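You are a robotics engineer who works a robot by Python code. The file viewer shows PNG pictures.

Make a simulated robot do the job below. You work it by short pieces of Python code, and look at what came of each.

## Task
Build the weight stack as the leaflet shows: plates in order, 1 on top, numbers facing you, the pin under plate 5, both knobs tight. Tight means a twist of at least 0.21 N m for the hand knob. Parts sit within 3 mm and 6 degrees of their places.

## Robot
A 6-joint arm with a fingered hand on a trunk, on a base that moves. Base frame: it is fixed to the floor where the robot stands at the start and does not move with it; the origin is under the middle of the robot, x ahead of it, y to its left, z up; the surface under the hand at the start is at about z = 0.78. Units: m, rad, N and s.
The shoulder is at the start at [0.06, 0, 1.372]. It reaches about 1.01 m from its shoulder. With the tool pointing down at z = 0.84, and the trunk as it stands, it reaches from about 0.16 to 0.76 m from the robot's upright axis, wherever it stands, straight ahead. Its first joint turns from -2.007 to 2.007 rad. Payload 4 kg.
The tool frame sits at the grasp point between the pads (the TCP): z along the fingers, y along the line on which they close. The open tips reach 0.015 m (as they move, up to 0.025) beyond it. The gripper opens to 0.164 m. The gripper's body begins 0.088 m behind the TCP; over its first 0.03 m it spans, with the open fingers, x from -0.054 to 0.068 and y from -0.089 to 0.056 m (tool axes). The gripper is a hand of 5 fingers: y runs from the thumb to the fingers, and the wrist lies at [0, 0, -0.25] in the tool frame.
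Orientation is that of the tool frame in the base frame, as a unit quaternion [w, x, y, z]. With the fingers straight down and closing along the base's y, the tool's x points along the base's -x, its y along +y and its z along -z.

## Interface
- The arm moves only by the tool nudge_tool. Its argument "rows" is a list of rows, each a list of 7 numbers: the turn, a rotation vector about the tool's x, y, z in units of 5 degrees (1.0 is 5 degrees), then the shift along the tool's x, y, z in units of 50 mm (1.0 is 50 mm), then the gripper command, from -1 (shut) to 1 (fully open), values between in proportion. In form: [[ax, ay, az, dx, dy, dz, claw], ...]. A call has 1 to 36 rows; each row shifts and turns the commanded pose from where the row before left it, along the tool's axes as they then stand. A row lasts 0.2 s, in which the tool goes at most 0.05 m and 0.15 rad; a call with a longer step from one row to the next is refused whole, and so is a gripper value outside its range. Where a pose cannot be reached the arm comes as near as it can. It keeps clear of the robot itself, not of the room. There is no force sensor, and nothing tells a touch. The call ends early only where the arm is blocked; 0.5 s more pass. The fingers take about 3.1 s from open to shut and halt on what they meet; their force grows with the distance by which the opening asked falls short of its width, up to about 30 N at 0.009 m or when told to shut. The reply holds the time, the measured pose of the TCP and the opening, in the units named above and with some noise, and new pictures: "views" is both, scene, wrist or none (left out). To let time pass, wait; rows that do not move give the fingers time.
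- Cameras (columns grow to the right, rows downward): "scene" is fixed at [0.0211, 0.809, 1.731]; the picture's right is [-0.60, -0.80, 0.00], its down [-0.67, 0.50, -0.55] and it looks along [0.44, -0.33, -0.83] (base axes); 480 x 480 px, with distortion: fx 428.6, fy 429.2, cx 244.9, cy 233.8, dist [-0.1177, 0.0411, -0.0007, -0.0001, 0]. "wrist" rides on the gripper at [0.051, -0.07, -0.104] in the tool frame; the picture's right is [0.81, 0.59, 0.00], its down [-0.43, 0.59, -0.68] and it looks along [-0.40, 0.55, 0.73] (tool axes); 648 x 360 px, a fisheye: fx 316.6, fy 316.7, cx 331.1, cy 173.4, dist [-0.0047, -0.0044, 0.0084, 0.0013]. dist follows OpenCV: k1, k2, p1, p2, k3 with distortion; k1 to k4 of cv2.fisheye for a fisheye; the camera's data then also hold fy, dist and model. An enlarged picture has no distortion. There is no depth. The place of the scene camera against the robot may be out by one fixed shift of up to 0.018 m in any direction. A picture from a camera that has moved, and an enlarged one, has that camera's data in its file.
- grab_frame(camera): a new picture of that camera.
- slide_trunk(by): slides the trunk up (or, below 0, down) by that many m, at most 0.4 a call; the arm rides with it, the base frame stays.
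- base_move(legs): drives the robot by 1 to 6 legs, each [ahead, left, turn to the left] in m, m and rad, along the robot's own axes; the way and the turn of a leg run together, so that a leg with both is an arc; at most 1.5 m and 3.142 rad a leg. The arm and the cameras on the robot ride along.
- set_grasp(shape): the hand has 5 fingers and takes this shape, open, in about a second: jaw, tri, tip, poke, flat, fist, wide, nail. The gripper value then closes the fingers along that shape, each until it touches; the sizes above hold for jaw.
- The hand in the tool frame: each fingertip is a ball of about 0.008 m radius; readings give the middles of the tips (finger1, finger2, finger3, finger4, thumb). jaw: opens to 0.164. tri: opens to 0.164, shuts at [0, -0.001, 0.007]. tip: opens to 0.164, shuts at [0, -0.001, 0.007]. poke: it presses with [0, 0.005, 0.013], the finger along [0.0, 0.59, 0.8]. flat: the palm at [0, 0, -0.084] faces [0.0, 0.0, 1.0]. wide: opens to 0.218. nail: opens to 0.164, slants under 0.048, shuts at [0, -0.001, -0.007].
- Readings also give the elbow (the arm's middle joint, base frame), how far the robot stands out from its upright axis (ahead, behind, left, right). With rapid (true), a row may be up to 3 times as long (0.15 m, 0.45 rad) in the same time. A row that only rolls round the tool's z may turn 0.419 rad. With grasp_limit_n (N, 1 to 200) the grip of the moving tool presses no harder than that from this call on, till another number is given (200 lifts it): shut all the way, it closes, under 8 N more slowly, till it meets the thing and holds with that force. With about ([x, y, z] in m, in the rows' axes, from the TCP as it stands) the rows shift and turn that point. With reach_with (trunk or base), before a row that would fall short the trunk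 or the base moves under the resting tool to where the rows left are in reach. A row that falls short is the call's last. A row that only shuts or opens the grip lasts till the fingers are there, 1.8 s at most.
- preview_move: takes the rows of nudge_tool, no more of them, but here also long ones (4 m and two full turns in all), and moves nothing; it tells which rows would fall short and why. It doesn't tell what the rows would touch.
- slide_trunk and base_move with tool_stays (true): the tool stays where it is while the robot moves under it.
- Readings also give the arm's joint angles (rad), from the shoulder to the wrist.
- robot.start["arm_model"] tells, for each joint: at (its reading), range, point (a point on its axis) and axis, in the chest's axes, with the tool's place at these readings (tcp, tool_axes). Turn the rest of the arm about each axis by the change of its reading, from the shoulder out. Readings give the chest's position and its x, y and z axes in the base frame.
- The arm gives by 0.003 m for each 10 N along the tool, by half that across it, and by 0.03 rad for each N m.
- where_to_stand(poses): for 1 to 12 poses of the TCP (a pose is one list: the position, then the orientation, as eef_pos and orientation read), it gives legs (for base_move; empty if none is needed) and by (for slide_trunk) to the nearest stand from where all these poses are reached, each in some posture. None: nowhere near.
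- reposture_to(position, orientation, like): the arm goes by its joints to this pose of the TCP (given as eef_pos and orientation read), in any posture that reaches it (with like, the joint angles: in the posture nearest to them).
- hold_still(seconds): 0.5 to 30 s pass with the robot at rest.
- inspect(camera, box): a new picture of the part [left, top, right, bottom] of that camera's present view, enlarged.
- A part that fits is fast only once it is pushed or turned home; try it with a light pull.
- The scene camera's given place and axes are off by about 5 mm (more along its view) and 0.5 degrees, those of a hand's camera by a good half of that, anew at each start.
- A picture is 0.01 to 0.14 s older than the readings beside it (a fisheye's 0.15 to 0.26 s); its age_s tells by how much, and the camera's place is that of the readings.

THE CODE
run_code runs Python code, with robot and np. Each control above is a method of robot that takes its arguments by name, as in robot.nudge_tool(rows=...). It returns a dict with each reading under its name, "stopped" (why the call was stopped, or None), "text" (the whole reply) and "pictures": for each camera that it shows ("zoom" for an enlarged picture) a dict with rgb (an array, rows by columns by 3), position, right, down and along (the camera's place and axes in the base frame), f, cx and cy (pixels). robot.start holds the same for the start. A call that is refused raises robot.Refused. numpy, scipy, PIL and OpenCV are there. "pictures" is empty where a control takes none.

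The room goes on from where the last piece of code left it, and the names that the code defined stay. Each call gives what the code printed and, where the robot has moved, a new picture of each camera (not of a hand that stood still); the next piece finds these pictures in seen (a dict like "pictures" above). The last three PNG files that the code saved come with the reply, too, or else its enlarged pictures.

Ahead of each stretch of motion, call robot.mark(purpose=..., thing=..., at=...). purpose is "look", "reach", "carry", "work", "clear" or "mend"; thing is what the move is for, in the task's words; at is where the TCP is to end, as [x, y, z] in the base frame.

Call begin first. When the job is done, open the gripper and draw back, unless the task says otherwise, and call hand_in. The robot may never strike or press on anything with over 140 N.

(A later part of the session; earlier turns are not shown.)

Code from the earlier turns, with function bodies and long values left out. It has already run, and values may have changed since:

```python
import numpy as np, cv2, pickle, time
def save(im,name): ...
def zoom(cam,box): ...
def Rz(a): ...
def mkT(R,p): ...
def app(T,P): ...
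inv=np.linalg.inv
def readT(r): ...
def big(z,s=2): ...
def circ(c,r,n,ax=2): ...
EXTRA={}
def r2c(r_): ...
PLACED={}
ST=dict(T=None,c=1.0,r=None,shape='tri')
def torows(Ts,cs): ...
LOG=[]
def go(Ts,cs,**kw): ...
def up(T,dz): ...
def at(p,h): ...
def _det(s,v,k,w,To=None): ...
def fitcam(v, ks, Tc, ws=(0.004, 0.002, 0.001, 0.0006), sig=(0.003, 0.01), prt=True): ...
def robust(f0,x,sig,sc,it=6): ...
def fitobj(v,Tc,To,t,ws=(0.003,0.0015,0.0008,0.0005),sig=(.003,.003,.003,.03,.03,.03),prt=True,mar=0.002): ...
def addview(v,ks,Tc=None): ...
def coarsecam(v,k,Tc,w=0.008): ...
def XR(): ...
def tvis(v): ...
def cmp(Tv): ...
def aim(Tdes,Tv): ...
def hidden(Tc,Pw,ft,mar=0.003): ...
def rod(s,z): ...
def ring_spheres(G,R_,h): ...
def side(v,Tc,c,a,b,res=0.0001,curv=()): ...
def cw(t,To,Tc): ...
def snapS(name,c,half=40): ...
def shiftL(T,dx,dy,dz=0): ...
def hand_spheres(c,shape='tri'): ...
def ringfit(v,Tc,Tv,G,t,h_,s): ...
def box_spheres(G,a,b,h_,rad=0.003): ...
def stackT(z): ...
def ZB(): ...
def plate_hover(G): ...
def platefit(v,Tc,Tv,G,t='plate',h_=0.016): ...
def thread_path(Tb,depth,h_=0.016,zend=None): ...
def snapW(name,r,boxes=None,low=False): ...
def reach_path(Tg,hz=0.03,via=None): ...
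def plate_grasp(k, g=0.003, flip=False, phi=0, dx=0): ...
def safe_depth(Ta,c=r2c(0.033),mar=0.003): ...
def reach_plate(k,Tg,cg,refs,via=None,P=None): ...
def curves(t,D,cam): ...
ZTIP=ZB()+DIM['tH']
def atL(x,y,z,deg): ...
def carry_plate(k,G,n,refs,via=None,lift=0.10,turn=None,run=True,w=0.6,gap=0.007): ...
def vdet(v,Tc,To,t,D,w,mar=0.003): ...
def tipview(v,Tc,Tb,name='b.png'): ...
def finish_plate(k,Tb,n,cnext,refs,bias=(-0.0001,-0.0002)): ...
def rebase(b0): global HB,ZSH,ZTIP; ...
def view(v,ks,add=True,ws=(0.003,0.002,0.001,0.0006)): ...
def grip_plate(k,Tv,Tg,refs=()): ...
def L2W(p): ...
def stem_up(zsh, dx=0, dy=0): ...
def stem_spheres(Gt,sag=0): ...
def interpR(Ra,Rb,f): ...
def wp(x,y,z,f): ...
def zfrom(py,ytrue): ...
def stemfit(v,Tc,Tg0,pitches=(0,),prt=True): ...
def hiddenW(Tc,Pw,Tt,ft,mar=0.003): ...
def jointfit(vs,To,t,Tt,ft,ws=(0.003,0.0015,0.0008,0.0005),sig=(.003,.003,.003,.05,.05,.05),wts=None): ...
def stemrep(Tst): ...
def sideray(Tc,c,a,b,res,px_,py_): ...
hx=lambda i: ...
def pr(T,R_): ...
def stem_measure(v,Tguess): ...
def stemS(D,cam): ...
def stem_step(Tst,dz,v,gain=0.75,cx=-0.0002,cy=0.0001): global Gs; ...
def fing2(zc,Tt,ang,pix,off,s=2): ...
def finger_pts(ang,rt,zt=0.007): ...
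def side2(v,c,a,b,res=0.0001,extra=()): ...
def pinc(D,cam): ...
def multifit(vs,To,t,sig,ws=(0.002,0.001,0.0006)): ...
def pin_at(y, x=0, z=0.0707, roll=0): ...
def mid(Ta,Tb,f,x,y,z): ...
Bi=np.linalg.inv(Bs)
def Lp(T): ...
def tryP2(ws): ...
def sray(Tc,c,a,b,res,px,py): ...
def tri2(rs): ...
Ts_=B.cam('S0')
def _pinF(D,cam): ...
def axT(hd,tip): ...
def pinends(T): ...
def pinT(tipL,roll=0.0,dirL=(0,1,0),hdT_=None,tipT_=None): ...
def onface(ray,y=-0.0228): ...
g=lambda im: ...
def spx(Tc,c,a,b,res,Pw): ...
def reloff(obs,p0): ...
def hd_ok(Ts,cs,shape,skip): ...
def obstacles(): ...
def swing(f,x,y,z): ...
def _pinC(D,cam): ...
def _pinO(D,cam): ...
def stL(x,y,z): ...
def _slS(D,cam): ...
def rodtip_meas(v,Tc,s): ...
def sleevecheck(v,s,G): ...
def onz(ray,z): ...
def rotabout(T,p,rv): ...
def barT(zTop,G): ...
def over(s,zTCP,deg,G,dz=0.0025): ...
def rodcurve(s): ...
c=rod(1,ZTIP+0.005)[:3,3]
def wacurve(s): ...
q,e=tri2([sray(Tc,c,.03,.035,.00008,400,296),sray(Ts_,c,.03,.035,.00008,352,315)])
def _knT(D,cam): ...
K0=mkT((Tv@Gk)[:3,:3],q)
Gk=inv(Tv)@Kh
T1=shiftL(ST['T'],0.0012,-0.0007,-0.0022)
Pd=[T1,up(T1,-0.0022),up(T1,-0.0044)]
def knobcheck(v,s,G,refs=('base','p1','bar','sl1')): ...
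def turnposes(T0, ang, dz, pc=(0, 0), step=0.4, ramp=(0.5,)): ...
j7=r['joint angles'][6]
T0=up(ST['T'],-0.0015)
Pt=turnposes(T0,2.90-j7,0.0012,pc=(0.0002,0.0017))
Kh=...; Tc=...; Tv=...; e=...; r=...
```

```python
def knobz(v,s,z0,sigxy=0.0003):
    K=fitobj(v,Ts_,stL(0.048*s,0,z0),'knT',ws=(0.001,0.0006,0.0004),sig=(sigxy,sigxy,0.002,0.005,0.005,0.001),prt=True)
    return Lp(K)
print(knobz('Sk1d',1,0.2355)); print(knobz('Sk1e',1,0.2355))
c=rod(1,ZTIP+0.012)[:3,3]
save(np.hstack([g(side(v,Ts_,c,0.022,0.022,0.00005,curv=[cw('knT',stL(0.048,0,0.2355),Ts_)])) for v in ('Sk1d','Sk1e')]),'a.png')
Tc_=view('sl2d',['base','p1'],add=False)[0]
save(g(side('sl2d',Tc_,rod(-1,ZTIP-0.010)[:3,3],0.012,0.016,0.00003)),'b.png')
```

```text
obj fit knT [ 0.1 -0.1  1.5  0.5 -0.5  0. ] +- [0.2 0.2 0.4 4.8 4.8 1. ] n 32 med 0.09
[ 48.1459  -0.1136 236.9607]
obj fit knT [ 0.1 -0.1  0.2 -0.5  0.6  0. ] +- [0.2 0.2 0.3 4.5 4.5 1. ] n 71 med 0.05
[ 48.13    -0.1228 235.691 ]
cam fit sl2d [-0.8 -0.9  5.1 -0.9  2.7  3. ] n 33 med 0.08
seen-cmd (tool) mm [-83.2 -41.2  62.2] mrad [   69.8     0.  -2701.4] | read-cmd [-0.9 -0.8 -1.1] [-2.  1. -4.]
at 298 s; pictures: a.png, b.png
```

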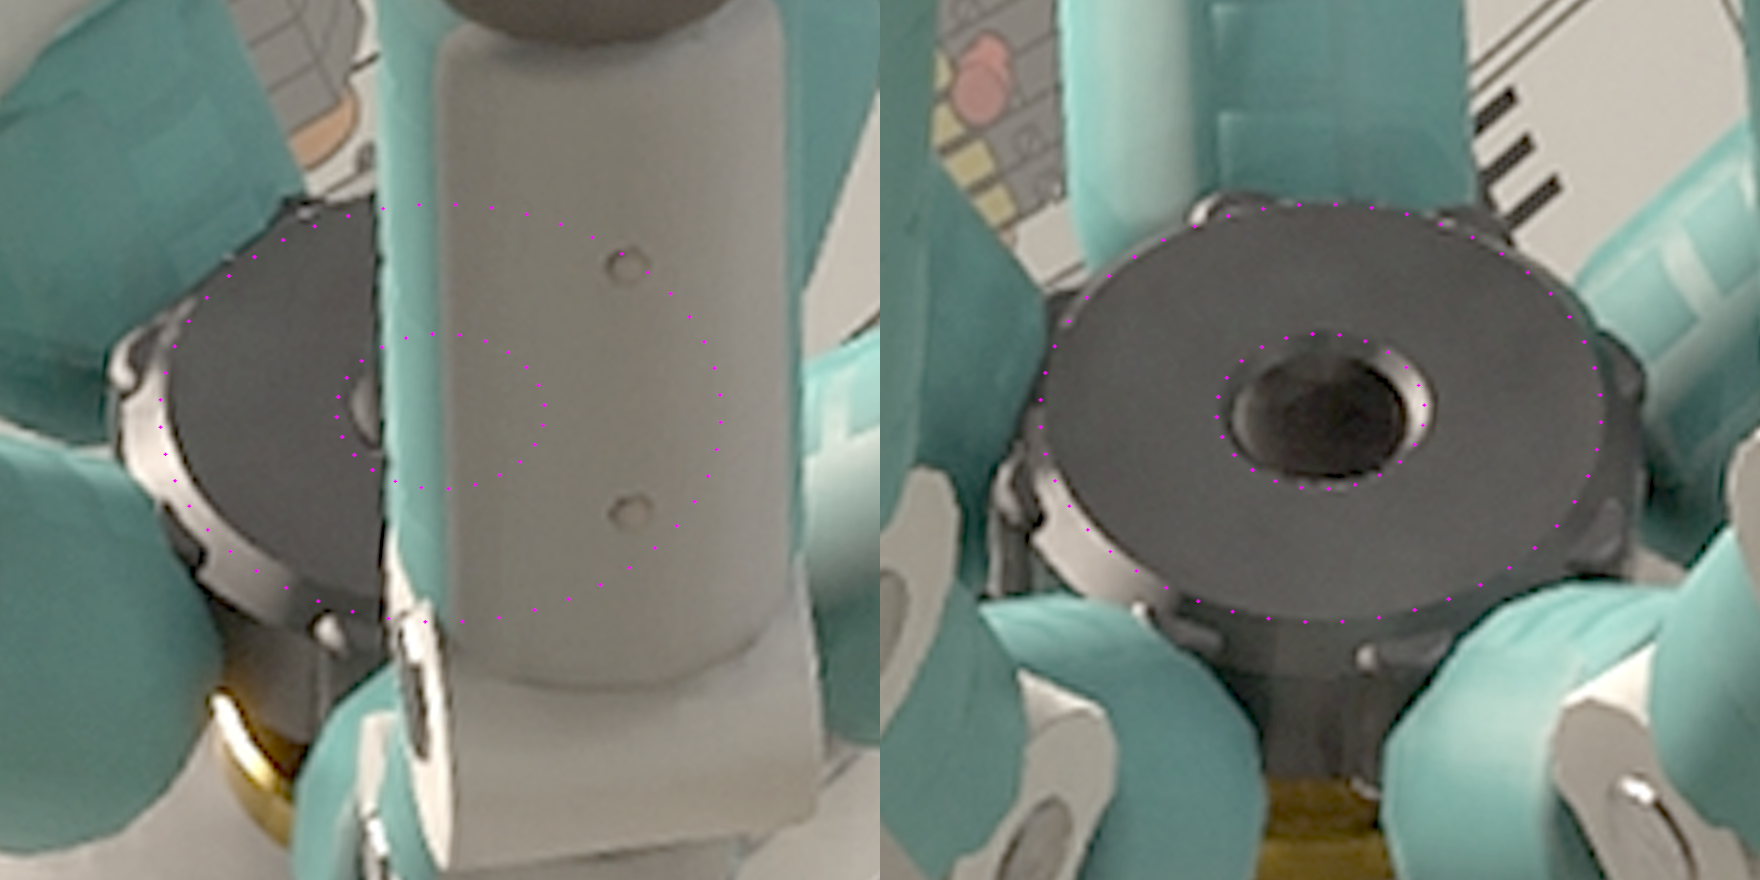

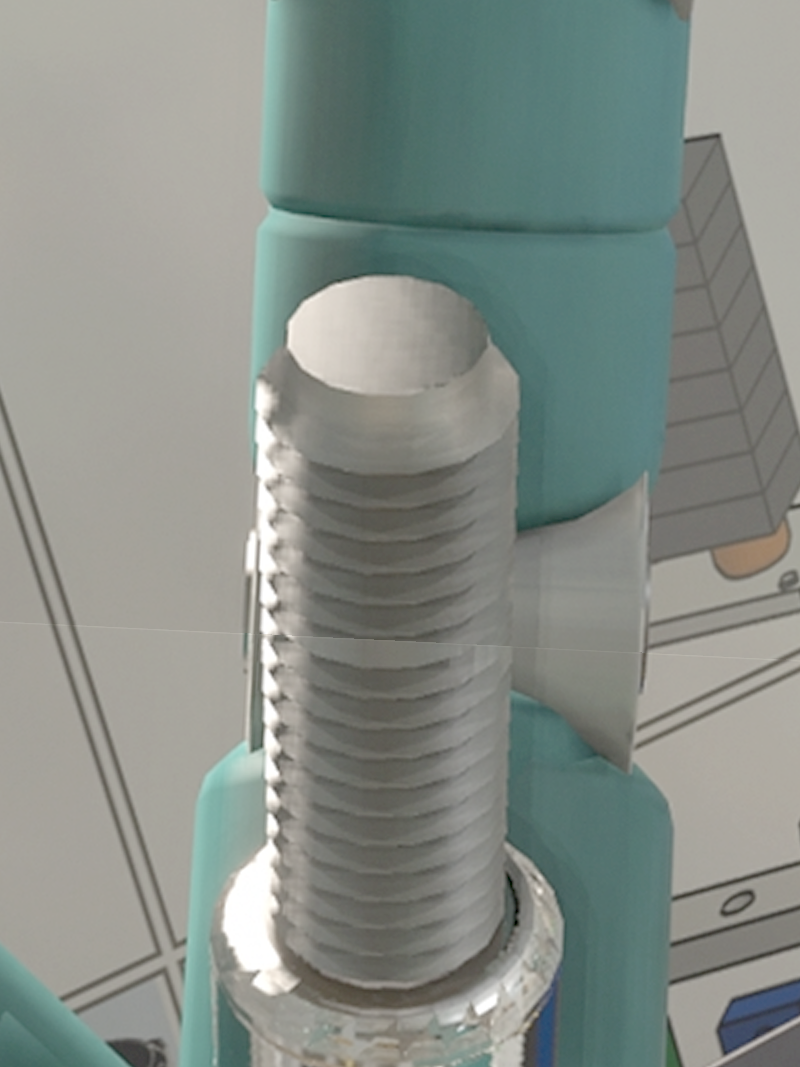

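```python
co=r2c(0.030)
def stroke(shift=(0,0,0),ang=5.80,dz=0.00115,limit=15,press=0.0003):
    T0=ST['T']
    Ta=T0@mkT(np.eye(3),np.array(shift))
    Pb=turnposes(Ta,-ang,0.0,step=0.415)
    Pf=turnposes(Pb[-1],ang,dz+press,step=0.415)
    r=go([T0]+Pb+[Pb[-1]],[co]*(len(Pb)+1)+[-1],grasp_limit_n=limit)
    print(' gripped',np.round(np.hypot(*np.array(r['fingertips'])[:,:2].T)*1000,1),'j7',r['joint angles'][6])
    r=go(Pf+[Pf[-1]],-1)
    print(' turned ',np.round(np.hypot(*np.array(r['fingertips'])[:,:2].T)*1000,1),'j7',r['joint angles'][6])
    return r
r=stroke(shift=(0,0.0016,-0.0012))
Tc,Tv,Kh=knobcheck('k1f',1,Gk)
print(knobz('Sk1f',1,0.2345))
```

```text
t 303.7 pos [0.5738, 0.4912, 1.0208] off(tool) mm [-0.9 -0.8  1. ] mrad [ 6.  1. -1.] w 0.0241 stopped None
 gripped [20.7 20.  21.2 21.3 19.8] j7 -2.901
t 307.3 pos [0.5735, 0.4904, 1.018] off(tool) mm [-0.  -0.3  2.3] mrad [4. 0. 2.] w 0.0246 stopped None
 turned  [20.7 20.  21.  19.5 20.6] j7 2.901
cam fit k1f [-0.4 -1.1  0.8 -5.1  2.8 -3.9] n 52 med 0.20
seen-cmd (tool) mm [ 0.1 -2.5  1.3] mrad [-0.6 -1.2 -3.7] | read-cmd [-0.  -0.3  2.3] [4. 0. 2.]
obj fit knT [ 0.7  0.5  0.9  9.2 19.7 -0. ] +- [ 0.3  0.3  0.5 12.1 11.7  1. ] n 69 med 0.04
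[[ 0.0052 -0.0095 -0.9999]
 [-0.0005  0.0014 -0.0012]]
top [ 47.5195  -0.905  233.1829] hole bottom [[ 47.4949  -1.1066 216.1841]] top by reading [ 48.3199  -2.8859 232.14  ]
obj fit knT [ 0.1 -0.1  0.1 -0.1  0.2  0. ] +- [0.2 0.2 0.3 4.5 4.5 1. ] n 71 med 0.06
[ 48.1222  -0.1289 234.5844]
at 307 s; pictures: scene, wrist, a.png
```

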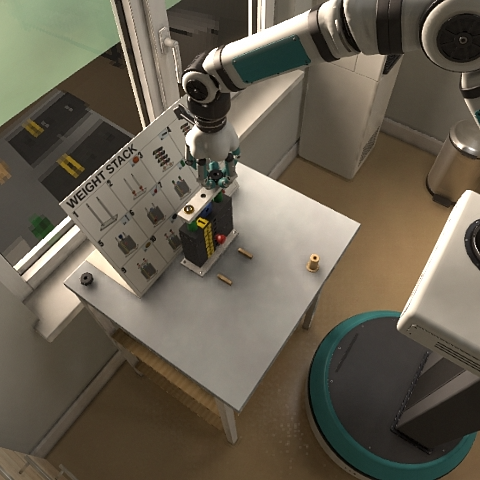

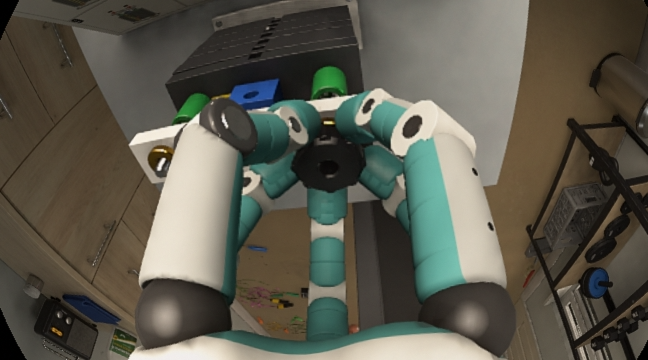

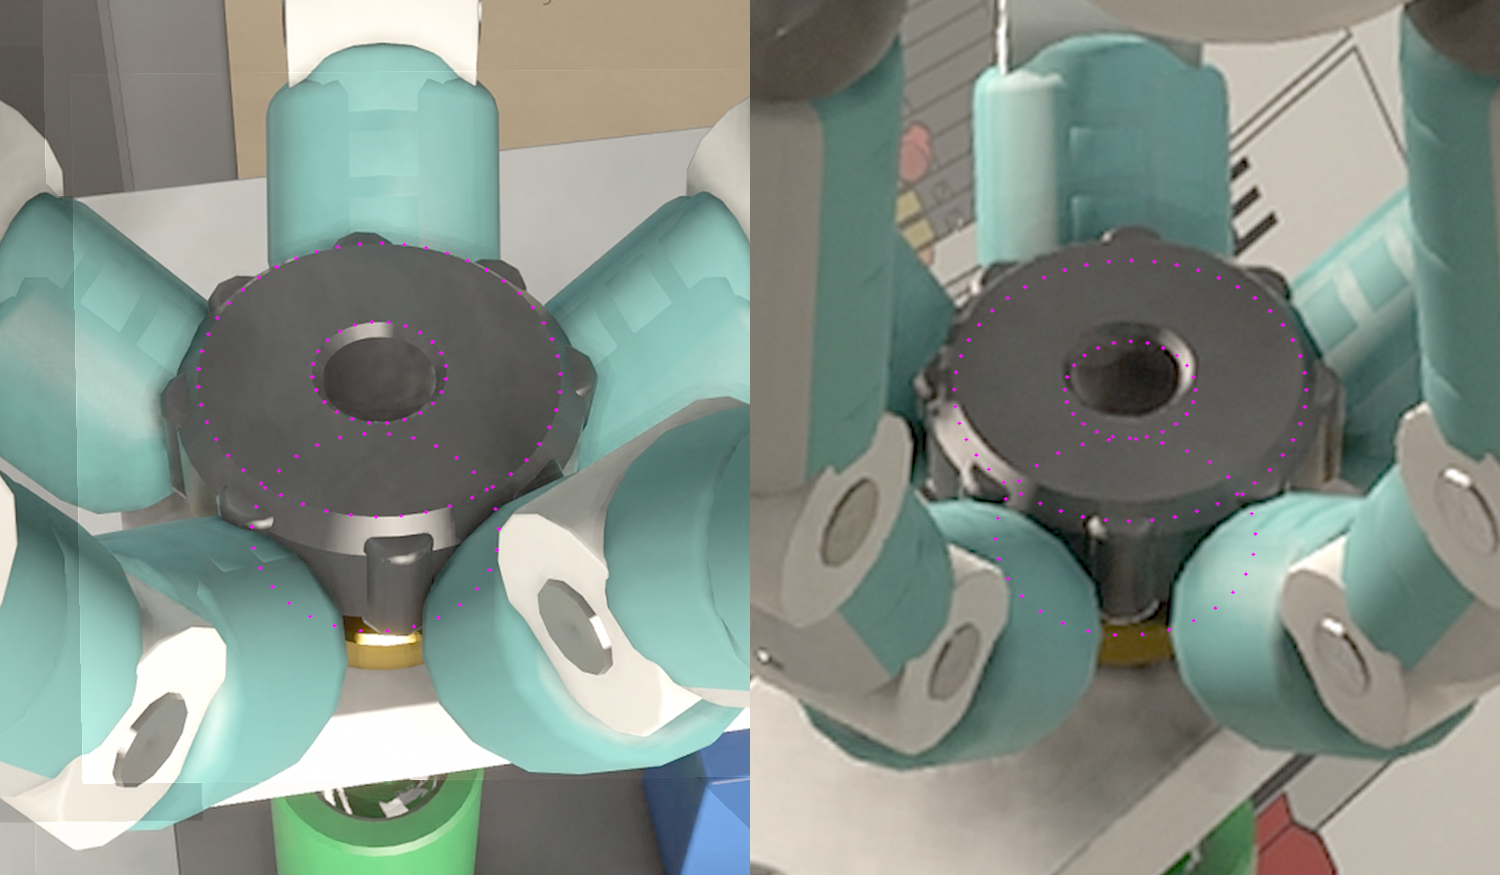

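```python
r=stroke(shift=(0,0.0003,-0.0008))
Tc,Tv,Kh=knobcheck('k1g',1,Gk)
print(knobz('Sk1g',1,0.2335))
```

```text
t 314.2 pos [0.5725, 0.4911, 1.0181] off(tool) mm [-1.3  0.2  3. ] mrad [-3.  2.  2.] w 0.0281 stopped None
 gripped [20.1 19.6 19.4 20.3 22.2] j7 -2.897
t 317.8 pos [0.5721, 0.4909, 1.0182] off(tool) mm [-1.4  0.   1.5] mrad [-2.  5.  5.] w 0.0274 stopped None
 turned  [20.1 19.4 19.1 20.3 22.2] j7 2.908
cam fit k1g [-0.4 -0.2  0.6 -4.7 -0.6 -5.1] n 56 med 0.20
seen-cmd (tool) mm [-0.1 -1.3  1.1] mrad [-2.6 -0.1  1.7] | read-cmd [-1.4  0.   1.5] [-2.  5.  5.]
obj fit knT [ 1.6  0.8 -0.  11.5 18.6 -0. ] +- [ 0.4  0.3  0.5 13.6 13.1  1. ] n 63 med 0.07
[[ 0.0075 -0.0084 -0.9999]
 [-0.0008  0.0006 -0.0003]]
top [ 47.3217  -1.659  231.794 ] hole bottom [[ 47.2832  -1.8841 214.7956]] top by reading [ 46.7752  -3.3908 231.4354]
obj fit knT [ 0.1 -0.1 -0.1  0.2  0.5  0. ] +- [0.2 0.2 0.3 4.5 4.5 1. ] n 70 med 0.06
[ 48.116   -0.1219 233.4334]
at 318 s; pictures: scene, wrist, a.png
```

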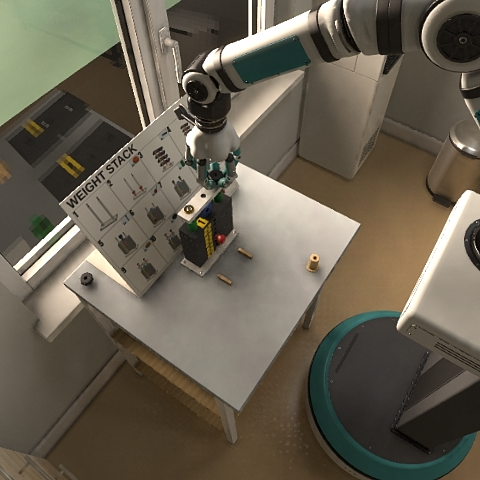

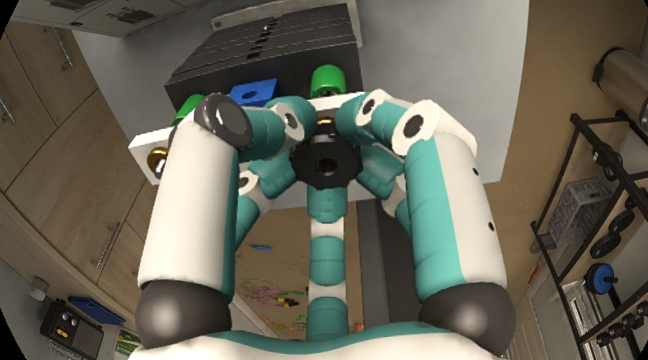

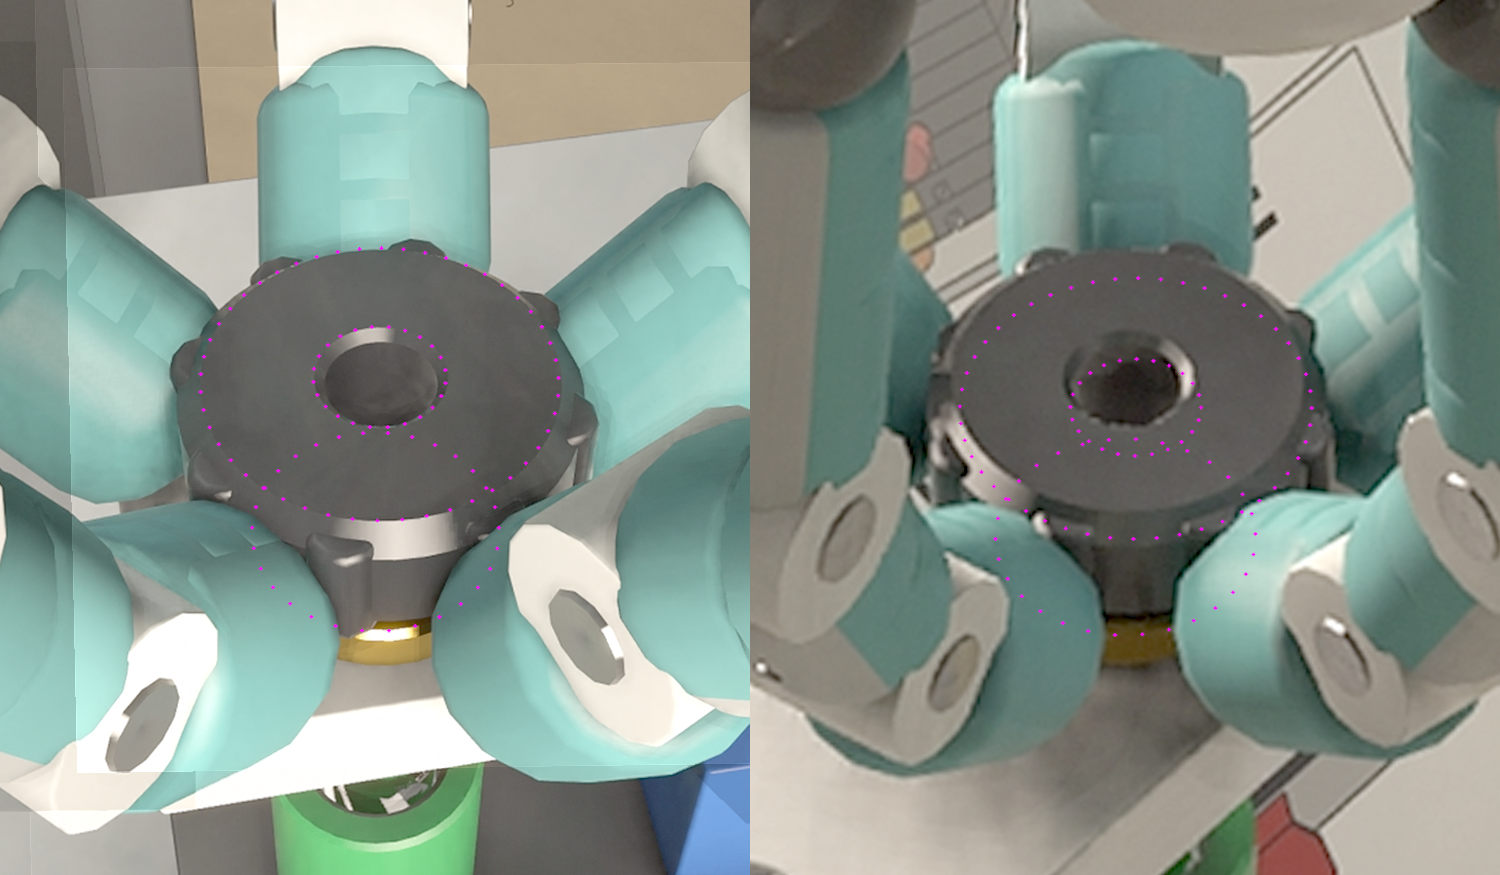

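```python
r=stroke(shift=(0,0.0,-0.0004))
Tc,Tv,Kh=knobcheck('k1h',1,Gk)
print(knobz('Sk1h',1,0.2323))
W_=fitobj('Sw2',Ts_,PLACED['wa2'],'washer',ws=(0.001,0.0006,0.0004),sig=(0.0003,0.0003,0.002,0.005,0.005,0.001)); print(Lp(W_))
W_=fitobj('Swa1g',Ts_,PLACED['wa1'],'washer',ws=(0.001,0.0006,0.0004),sig=(0.0003,0.0003,0.002,0.005,0.005,0.001)); print(Lp(W_))
```

```text
t 323.9 pos [0.5724, 0.4901, 1.0194] off(tool) mm [-0.3  0.6  0.7] mrad [ 3.  0. -4.] w 0.0263 stopped None
 gripped [20.1 19.3 20.1 22.7 20. ] j7 -2.906
t 327.4 pos [0.5731, 0.4888, 1.0191] off(tool) mm [ 0.9  0.8 -0.5] mrad [ 4. -2.  3.] w 0.0257 stopped None
 turned  [20.1 19.2 20.1 21.5 21.2] j7 2.897
cam fit k1h [-0.2  0.2  0.4 -2.8 -0.9 -2.7] n 48 med 0.30
seen-cmd (tool) mm [ 0.4 -0.8  1.3] mrad [ 4.9 -5.1  2.4] | read-cmd [ 0.9  0.8 -0.5] [ 4. -2.  3.]
obj fit knT [  0.9  -0.1  -0.3  41.2 -13.9   0. ] +- [ 0.5  0.3  0.6 17.6 17.4  1. ] n 47 med 0.17
[[ 0.0371  0.0241 -0.999 ]
 [ 0.0001  0.0012  0.    ]]
top [ 49.0939  -2.0489 230.2728] hole bottom [[ 48.2358  -1.9014 213.2951]] top by reading [ 50.1624  -3.3153 232.0098]
obj fit knT [ 0.1 -0.1 -0.  -0.5  0.8  0. ] +- [0.2 0.2 0.3 4.5 4.5 1. ] n 72 med 0.05
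[ 48.1273  -0.1261 232.2601]
obj fit washer [-0.1  0.2  1.9 -0.9  0.6  0. ] +- [0.2 0.2 0.4 4.9 4.9 1. ] n 37 med 0.16
[-48.0851   0.1773 216.2434]
obj fit washer [-0.1  0.1  0.8  0.6  0.1 -0. ] +- [0.2 0.2 0.4 4.9 4.9 1. ] n 38 med 0.18
[ 47.9342   0.1049 215.0869]
at 327 s; pictures: scene, wrist, a.png
```

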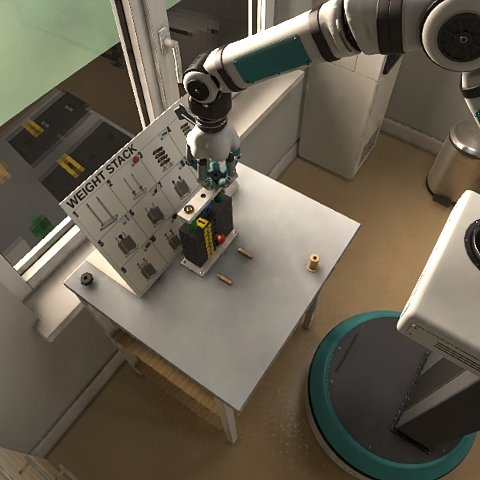

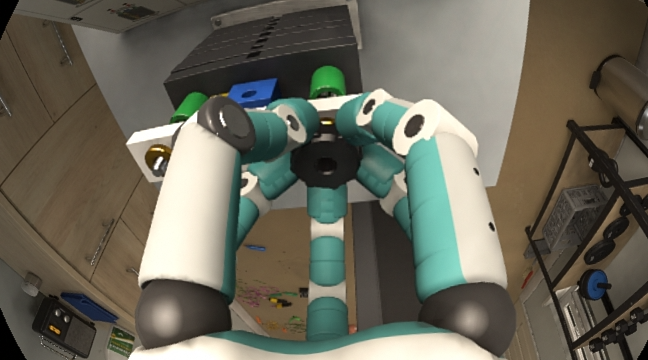

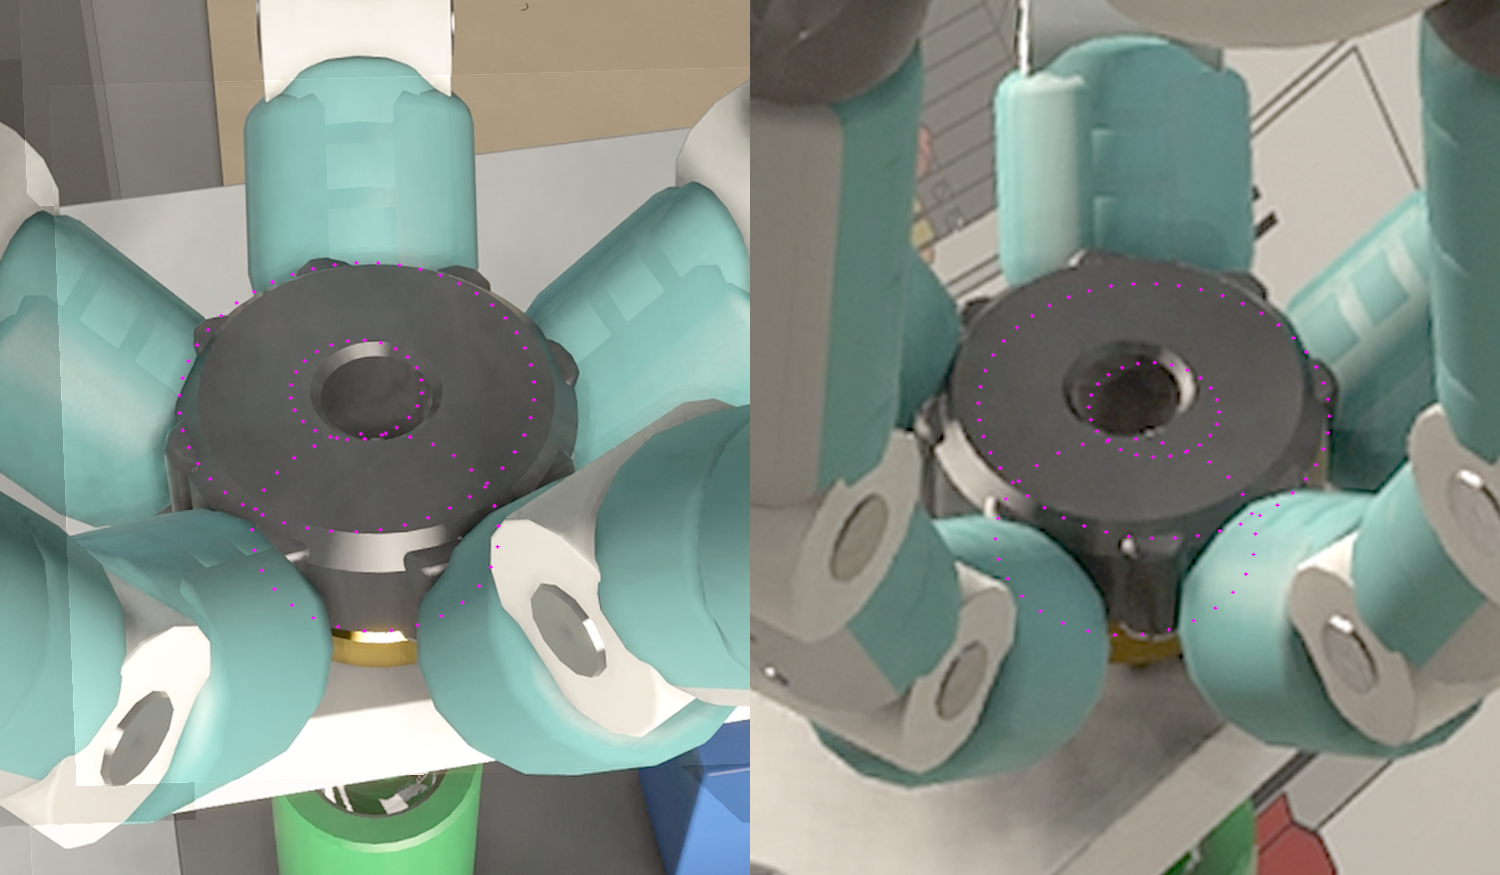

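```python
def regrip(ang=5.80,shift=(0,0,0),limit=22):
    T0=ST['T']; Ta=T0@mkT(np.eye(3),np.array(shift))
    Pb=turnposes(Ta,-ang,0.0,step=0.415)
    r=go([T0]+Pb+[Pb[-1]],[co]*(len(Pb)+1)+[-1],grasp_limit_n=limit)
    print(' gripped',np.round(np.hypot(*np.array(r['fingertips'])[:,:2].T)*1000,1),'j7',r['joint angles'][6]); return r
def twist(ang,step=0.25):
    Pf=turnposes(ST['T'],ang,0.00125*ang/6.283*0.6,step=step)
    r=go(Pf+[Pf[-1],Pf[-1]],-1)
    print(' turned ',np.round(np.array(r['fingertips'])*1000,1).tolist(),'j7',r['joint angles'][6]); return r
def wz():
    return zoom('wrist',(275,110,385,220))['rgb']
r=regrip(shift=(0,0,-0.0003)); w0=wz()
r=twist(np.radians(100)); w1=wz()
snapS('Sk1i',rod(1,ZTIP+0.005)[:3,3],30); print(knobz('Sk1i',1,0.232))
save(g(np.hstack([w0,w1])),'a.png')
save(g(side('Sk1i',Ts_,rod(1,ZTIP+0.005)[:3,3],0.04,0.04,0.0001)),'b.png')
```

```text
t 333.5 pos [0.5734, 0.4902, 1.0192] off(tool) mm [-0.2 -0.4 -0.3] mrad [-1.  6.  0.] w 0.027 stopped None
 gripped [19.6 20.  20.  21.5 21.2] j7 -2.896
t 335.6 pos [0.5718, 0.4913, 1.0189] off(tool) mm [ 1.1  1.5 -0.2] mrad [8. 0. 2.] w 0.0263 stopped None
 turned  [[18.3, -6.3, 4.3], [9.9, 16.5, 6.7], [-12.1, 16.9, 4.9], [-20.7, -5.7, 7.0], [0.8, -20.6, 6.7]] j7 -1.147
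obj fit knT [ 0.1 -0.1 -0.   0.1 -0.5 -0. ] +- [0.2 0.2 0.3 4.7 4.6 1. ] n 56 med 0.06
[ 48.0853  -0.1138 231.953 ]
at 336 s; pictures: scene, wrist, a.png, b.png
```

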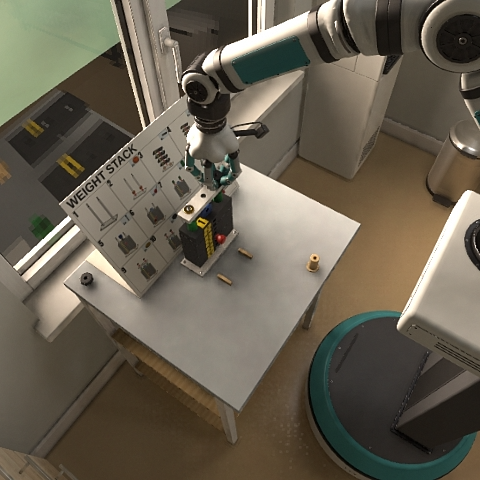

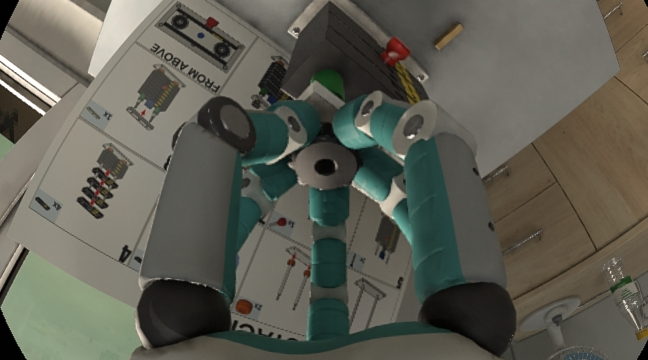

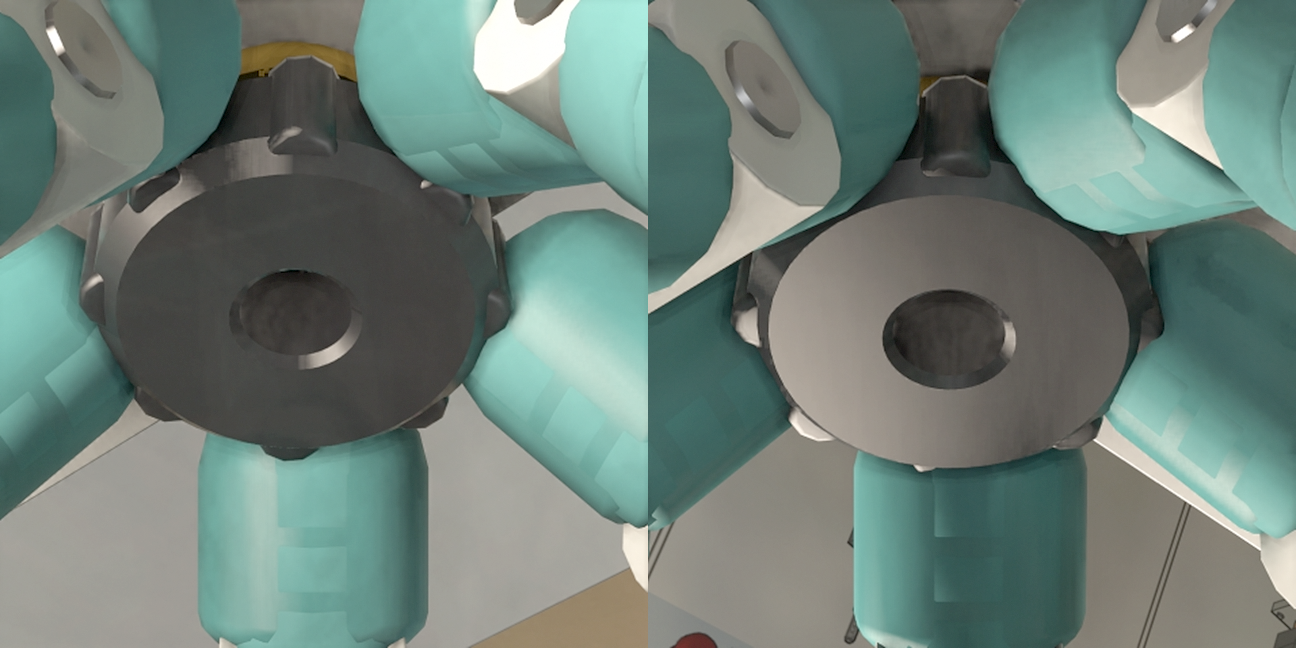

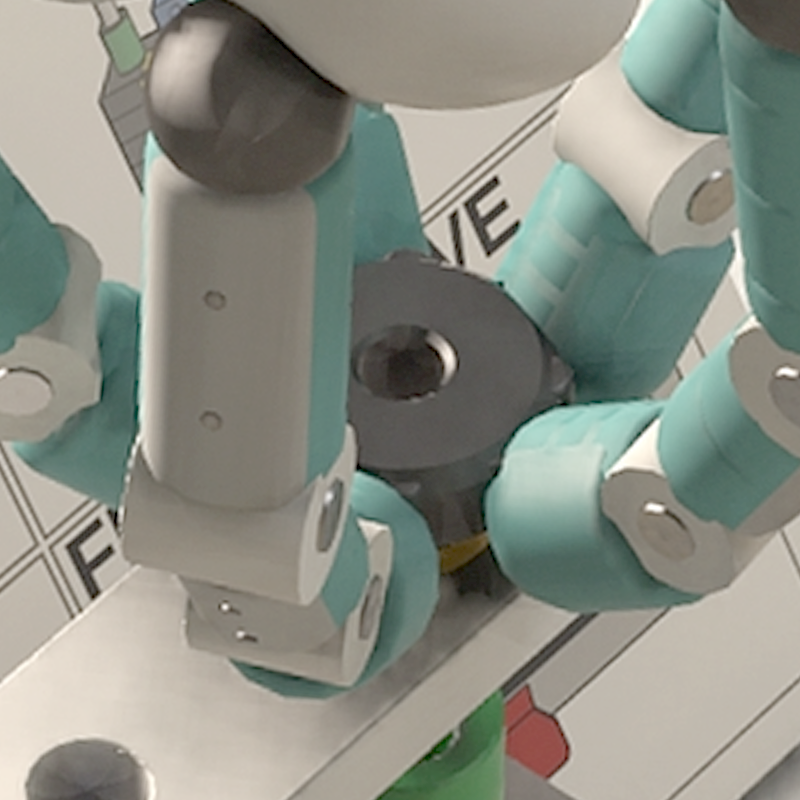

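```python
r=twist(np.radians(100)); w2=wz()
snapS('Sk1j',rod(1,ZTIP+0.005)[:3,3],30); print(knobz('Sk1j',1,0.2317))
save(g(np.hstack([w1,w2])),'a.png')
save(g(side('Sk1j',Ts_,rod(1,ZTIP+0.005)[:3,3],0.04,0.04,0.0001)),'b.png')
```

```text
t 337.8 pos [0.5729, 0.4905, 1.0181] off(tool) mm [ 0.6 -0.2  0.4] mrad [-3. -3. -1.] w 0.0262 stopped None
 turned  [[17.6, -9.7, 6.9], [13.5, 14.2, 6.0], [-10.0, 16.7, 4.7], [-19.3, -4.4, 6.1], [0.8, -20.6, 6.7]] j7 0.59
obj fit knT [ 0.1 -0.1 -0.   0.   0.8 -0. ] +- [0.2 0.2 0.3 4.7 4.5 1. ] n 62 med 0.08
[ 48.1109  -0.1243 231.6587]
at 338 s; pictures: scene, wrist, a.png, b.png
```

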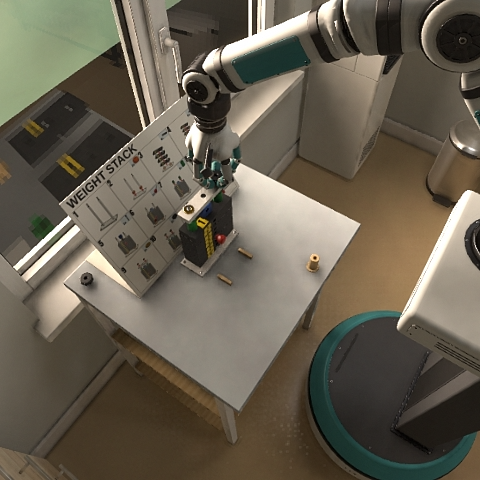

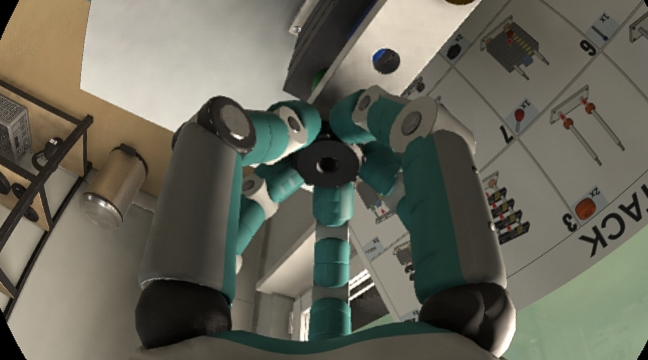

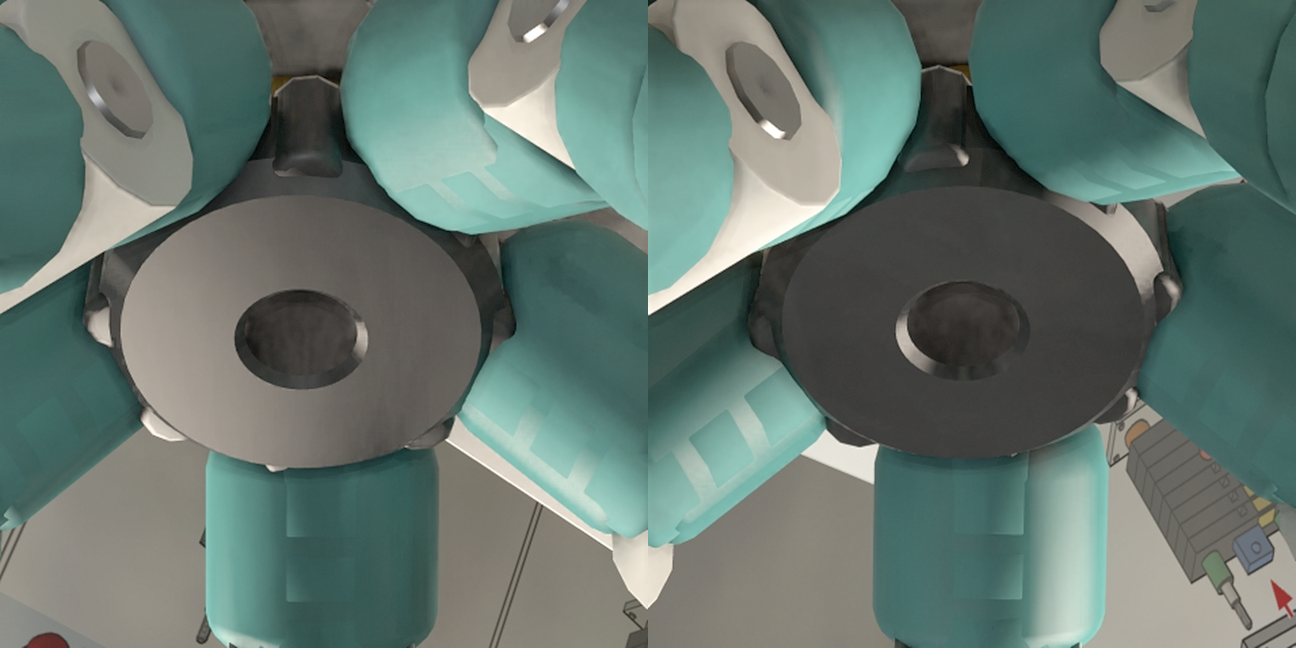

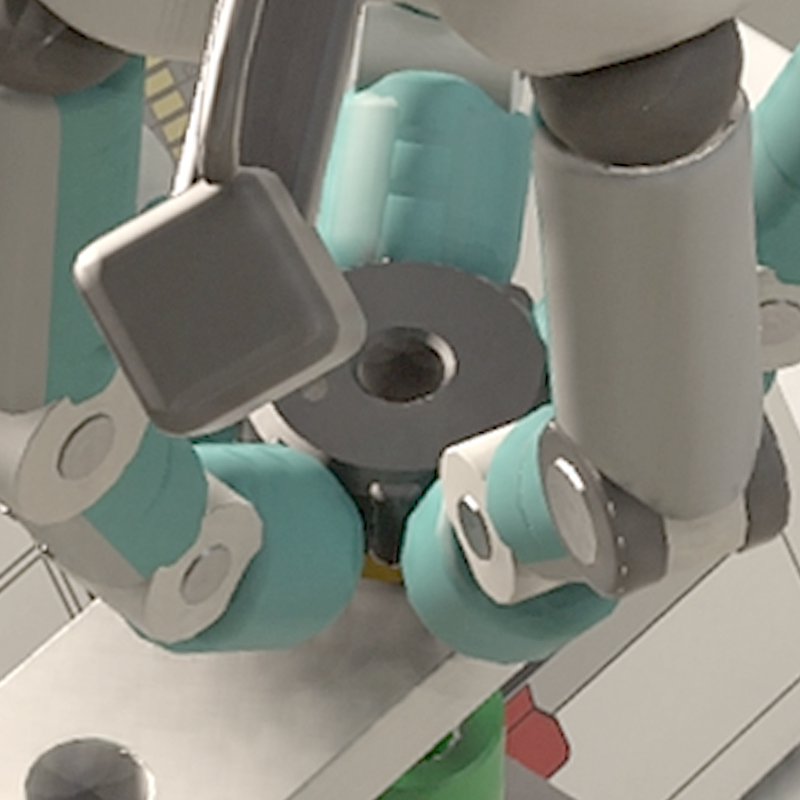

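```python
r=twist(np.radians(35),step=0.16); w3=wz()
snapS('Sk1k',rod(1,ZTIP+0.005)[:3,3],30); print(knobz('Sk1k',1,0.2316))
save(g(np.hstack([w2,w3])),'a.png')
cK=rod(1,ZTIP+0.005)[:3,3]
save(np.hstack([g(side(v,Ts_,cK,0.03,0.03,0.00008)) for v in ('Sk1j','Sk1k')]),'b.png')
```

```text
t 339.6 pos [0.5724, 0.4902, 1.0182] off(tool) mm [-0.2 -0.7  0.2] mrad [ -4.   0. -20.] w 0.0259 stopped None
 turned  [[19.1, -8.8, 6.2], [14.0, 14.7, 6.4], [-13.1, 13.9, 4.5], [-19.3, -4.4, 6.1], [0.8, -20.6, 6.7]] j7 1.183
obj fit knT [ 0.1 -0.1 -0.1  0.1 -0.2  0. ] +- [0.2 0.2 0.4 4.9 4.9 1. ] n 31 med 0.09
[ 48.0579  -0.0966 231.4754]
at 340 s; pictures: scene, wrist, a.png, b.png
```

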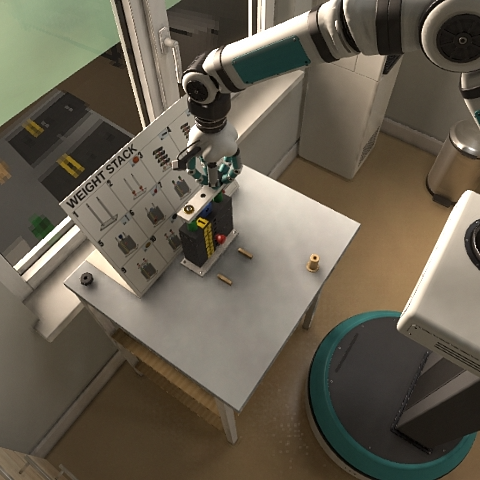

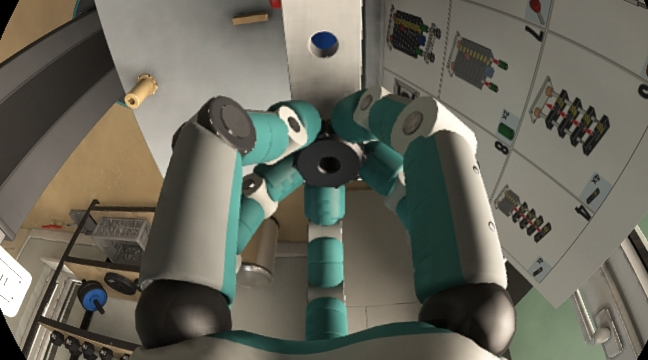

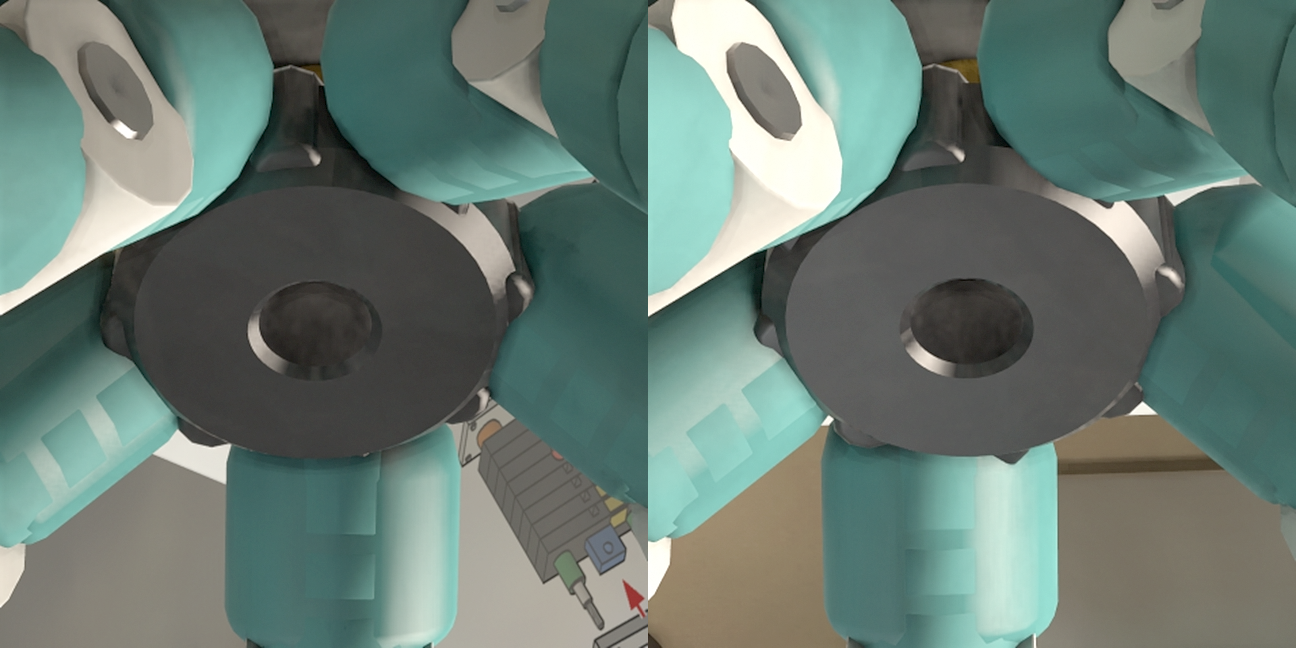

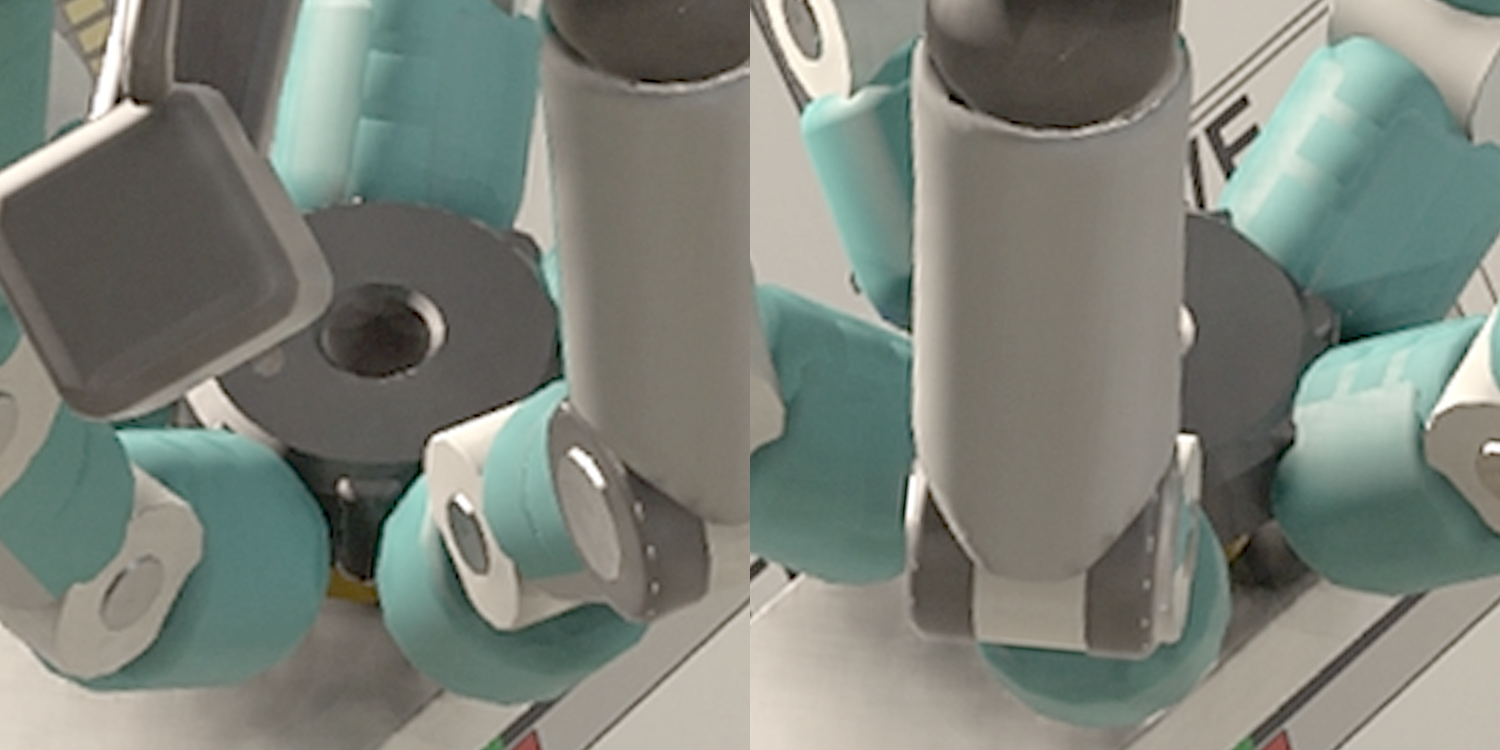

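```python
snapW('k1k',r)
Tc,Tv=view('k1k',['base','bar','sl2','wa2','p1'],add=False)
for i in range(4):
    q=robot.grab_frame(camera='scene'); print({k:q[k] for k in ('orientation','joint angles') if k in q})
print(LOG[-1].keys())
print([ (l['r']['time'] if 'r' in l else l.get('time')) for l in LOG[-5:]])
```

```text
cam fit k1k [-0.1 -0.9  0.7 -4.3  4.4 -0.2] n 126 med 0.26
seen-cmd (tool) mm [1.1 0.1 0.9] mrad [ -9.1  -0.6 -20.6] | read-cmd [-0.2 -0.7  0.2] [ -4.   0. -20.]
{}
{}
{}
{}
Traceback (most recent call last):
  File "code173", line 5, in <module>
    print(LOG[-1].keys())
          ^^^^^^^^^^^^
AttributeError: 'tuple' object has no attribute 'keys'
at 340 s; pictures: a.png
```

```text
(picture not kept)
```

```python
O=obstacles(); print(O['board'],O['table'])
z=zoom('scene',(20,170,200,350)); save(big(z,2),'a.png')
z=zoom('scene',(180,280,480,480)); save(big(z,2),'b.png')
S,N=hand_spheres(r2c(0.03),'jaw') if len(hand_spheres(r2c(0.03),'jaw'))==2 else (None,None)
N=np.array(N)
for n in dict.fromkeys(N):
    m=S[N==n]; print(n,len(m),np.round(m.min(0)*1000),np.round(m.max(0)*1000))
```

```text
('b', array([[ 0.3245,  0.8232,  0.4659,  0.6129],
       [-0.9459,  0.2824,  0.1598,  0.5549],
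       [ 0.    , -0.4925,  0.8703,  0.7797],
       [ 0.    ,  0.    ,  0.    ,  1.    ]]), [-0.2085894478779053, 0, 0], [0.2085894478779053, 0.008, 0.3044376260173459]) ('b', array([[ 0.3245,  0.9459,  0.    ,  0.5591],
       [-0.9459,  0.3245, -0.    ,  0.5364],
       [-0.    ,  0.    ,  1.    ,  0.7871],
       [ 0.    ,  0.    ,  0.    ,  1.    ]]), [-0.31, -0.3, -0.03], [0.31, 0.26, np.float64(-0.007335173883183499)])
f1 14 [ 29. -19. -87.   8.] [59. -9.  6. 10.]
f2 14 [ 18.  24. -87.   8.] [36. 50.  6. 10.]
f3 14 [-36.  24. -87.   8.] [-18.  50.   6.  10.]
f4 14 [-59. -19. -87.   8.] [-29.  -9.   6.  10.]
th 14 [ -0. -62. -87.   8.] [ -0. -30.   6.  10.]
palm 80 [ -48.  -48. -120.   12.] [ 48.  48. -96.  16.]
wrist 3 [   0.    0. -250.   40.] [   0.    0. -160.   55.]
cam 2 [  38.  -77. -120.   12.] [  56.  -52. -113.   20.]
at 340 s; pictures: a.png, b.png
```

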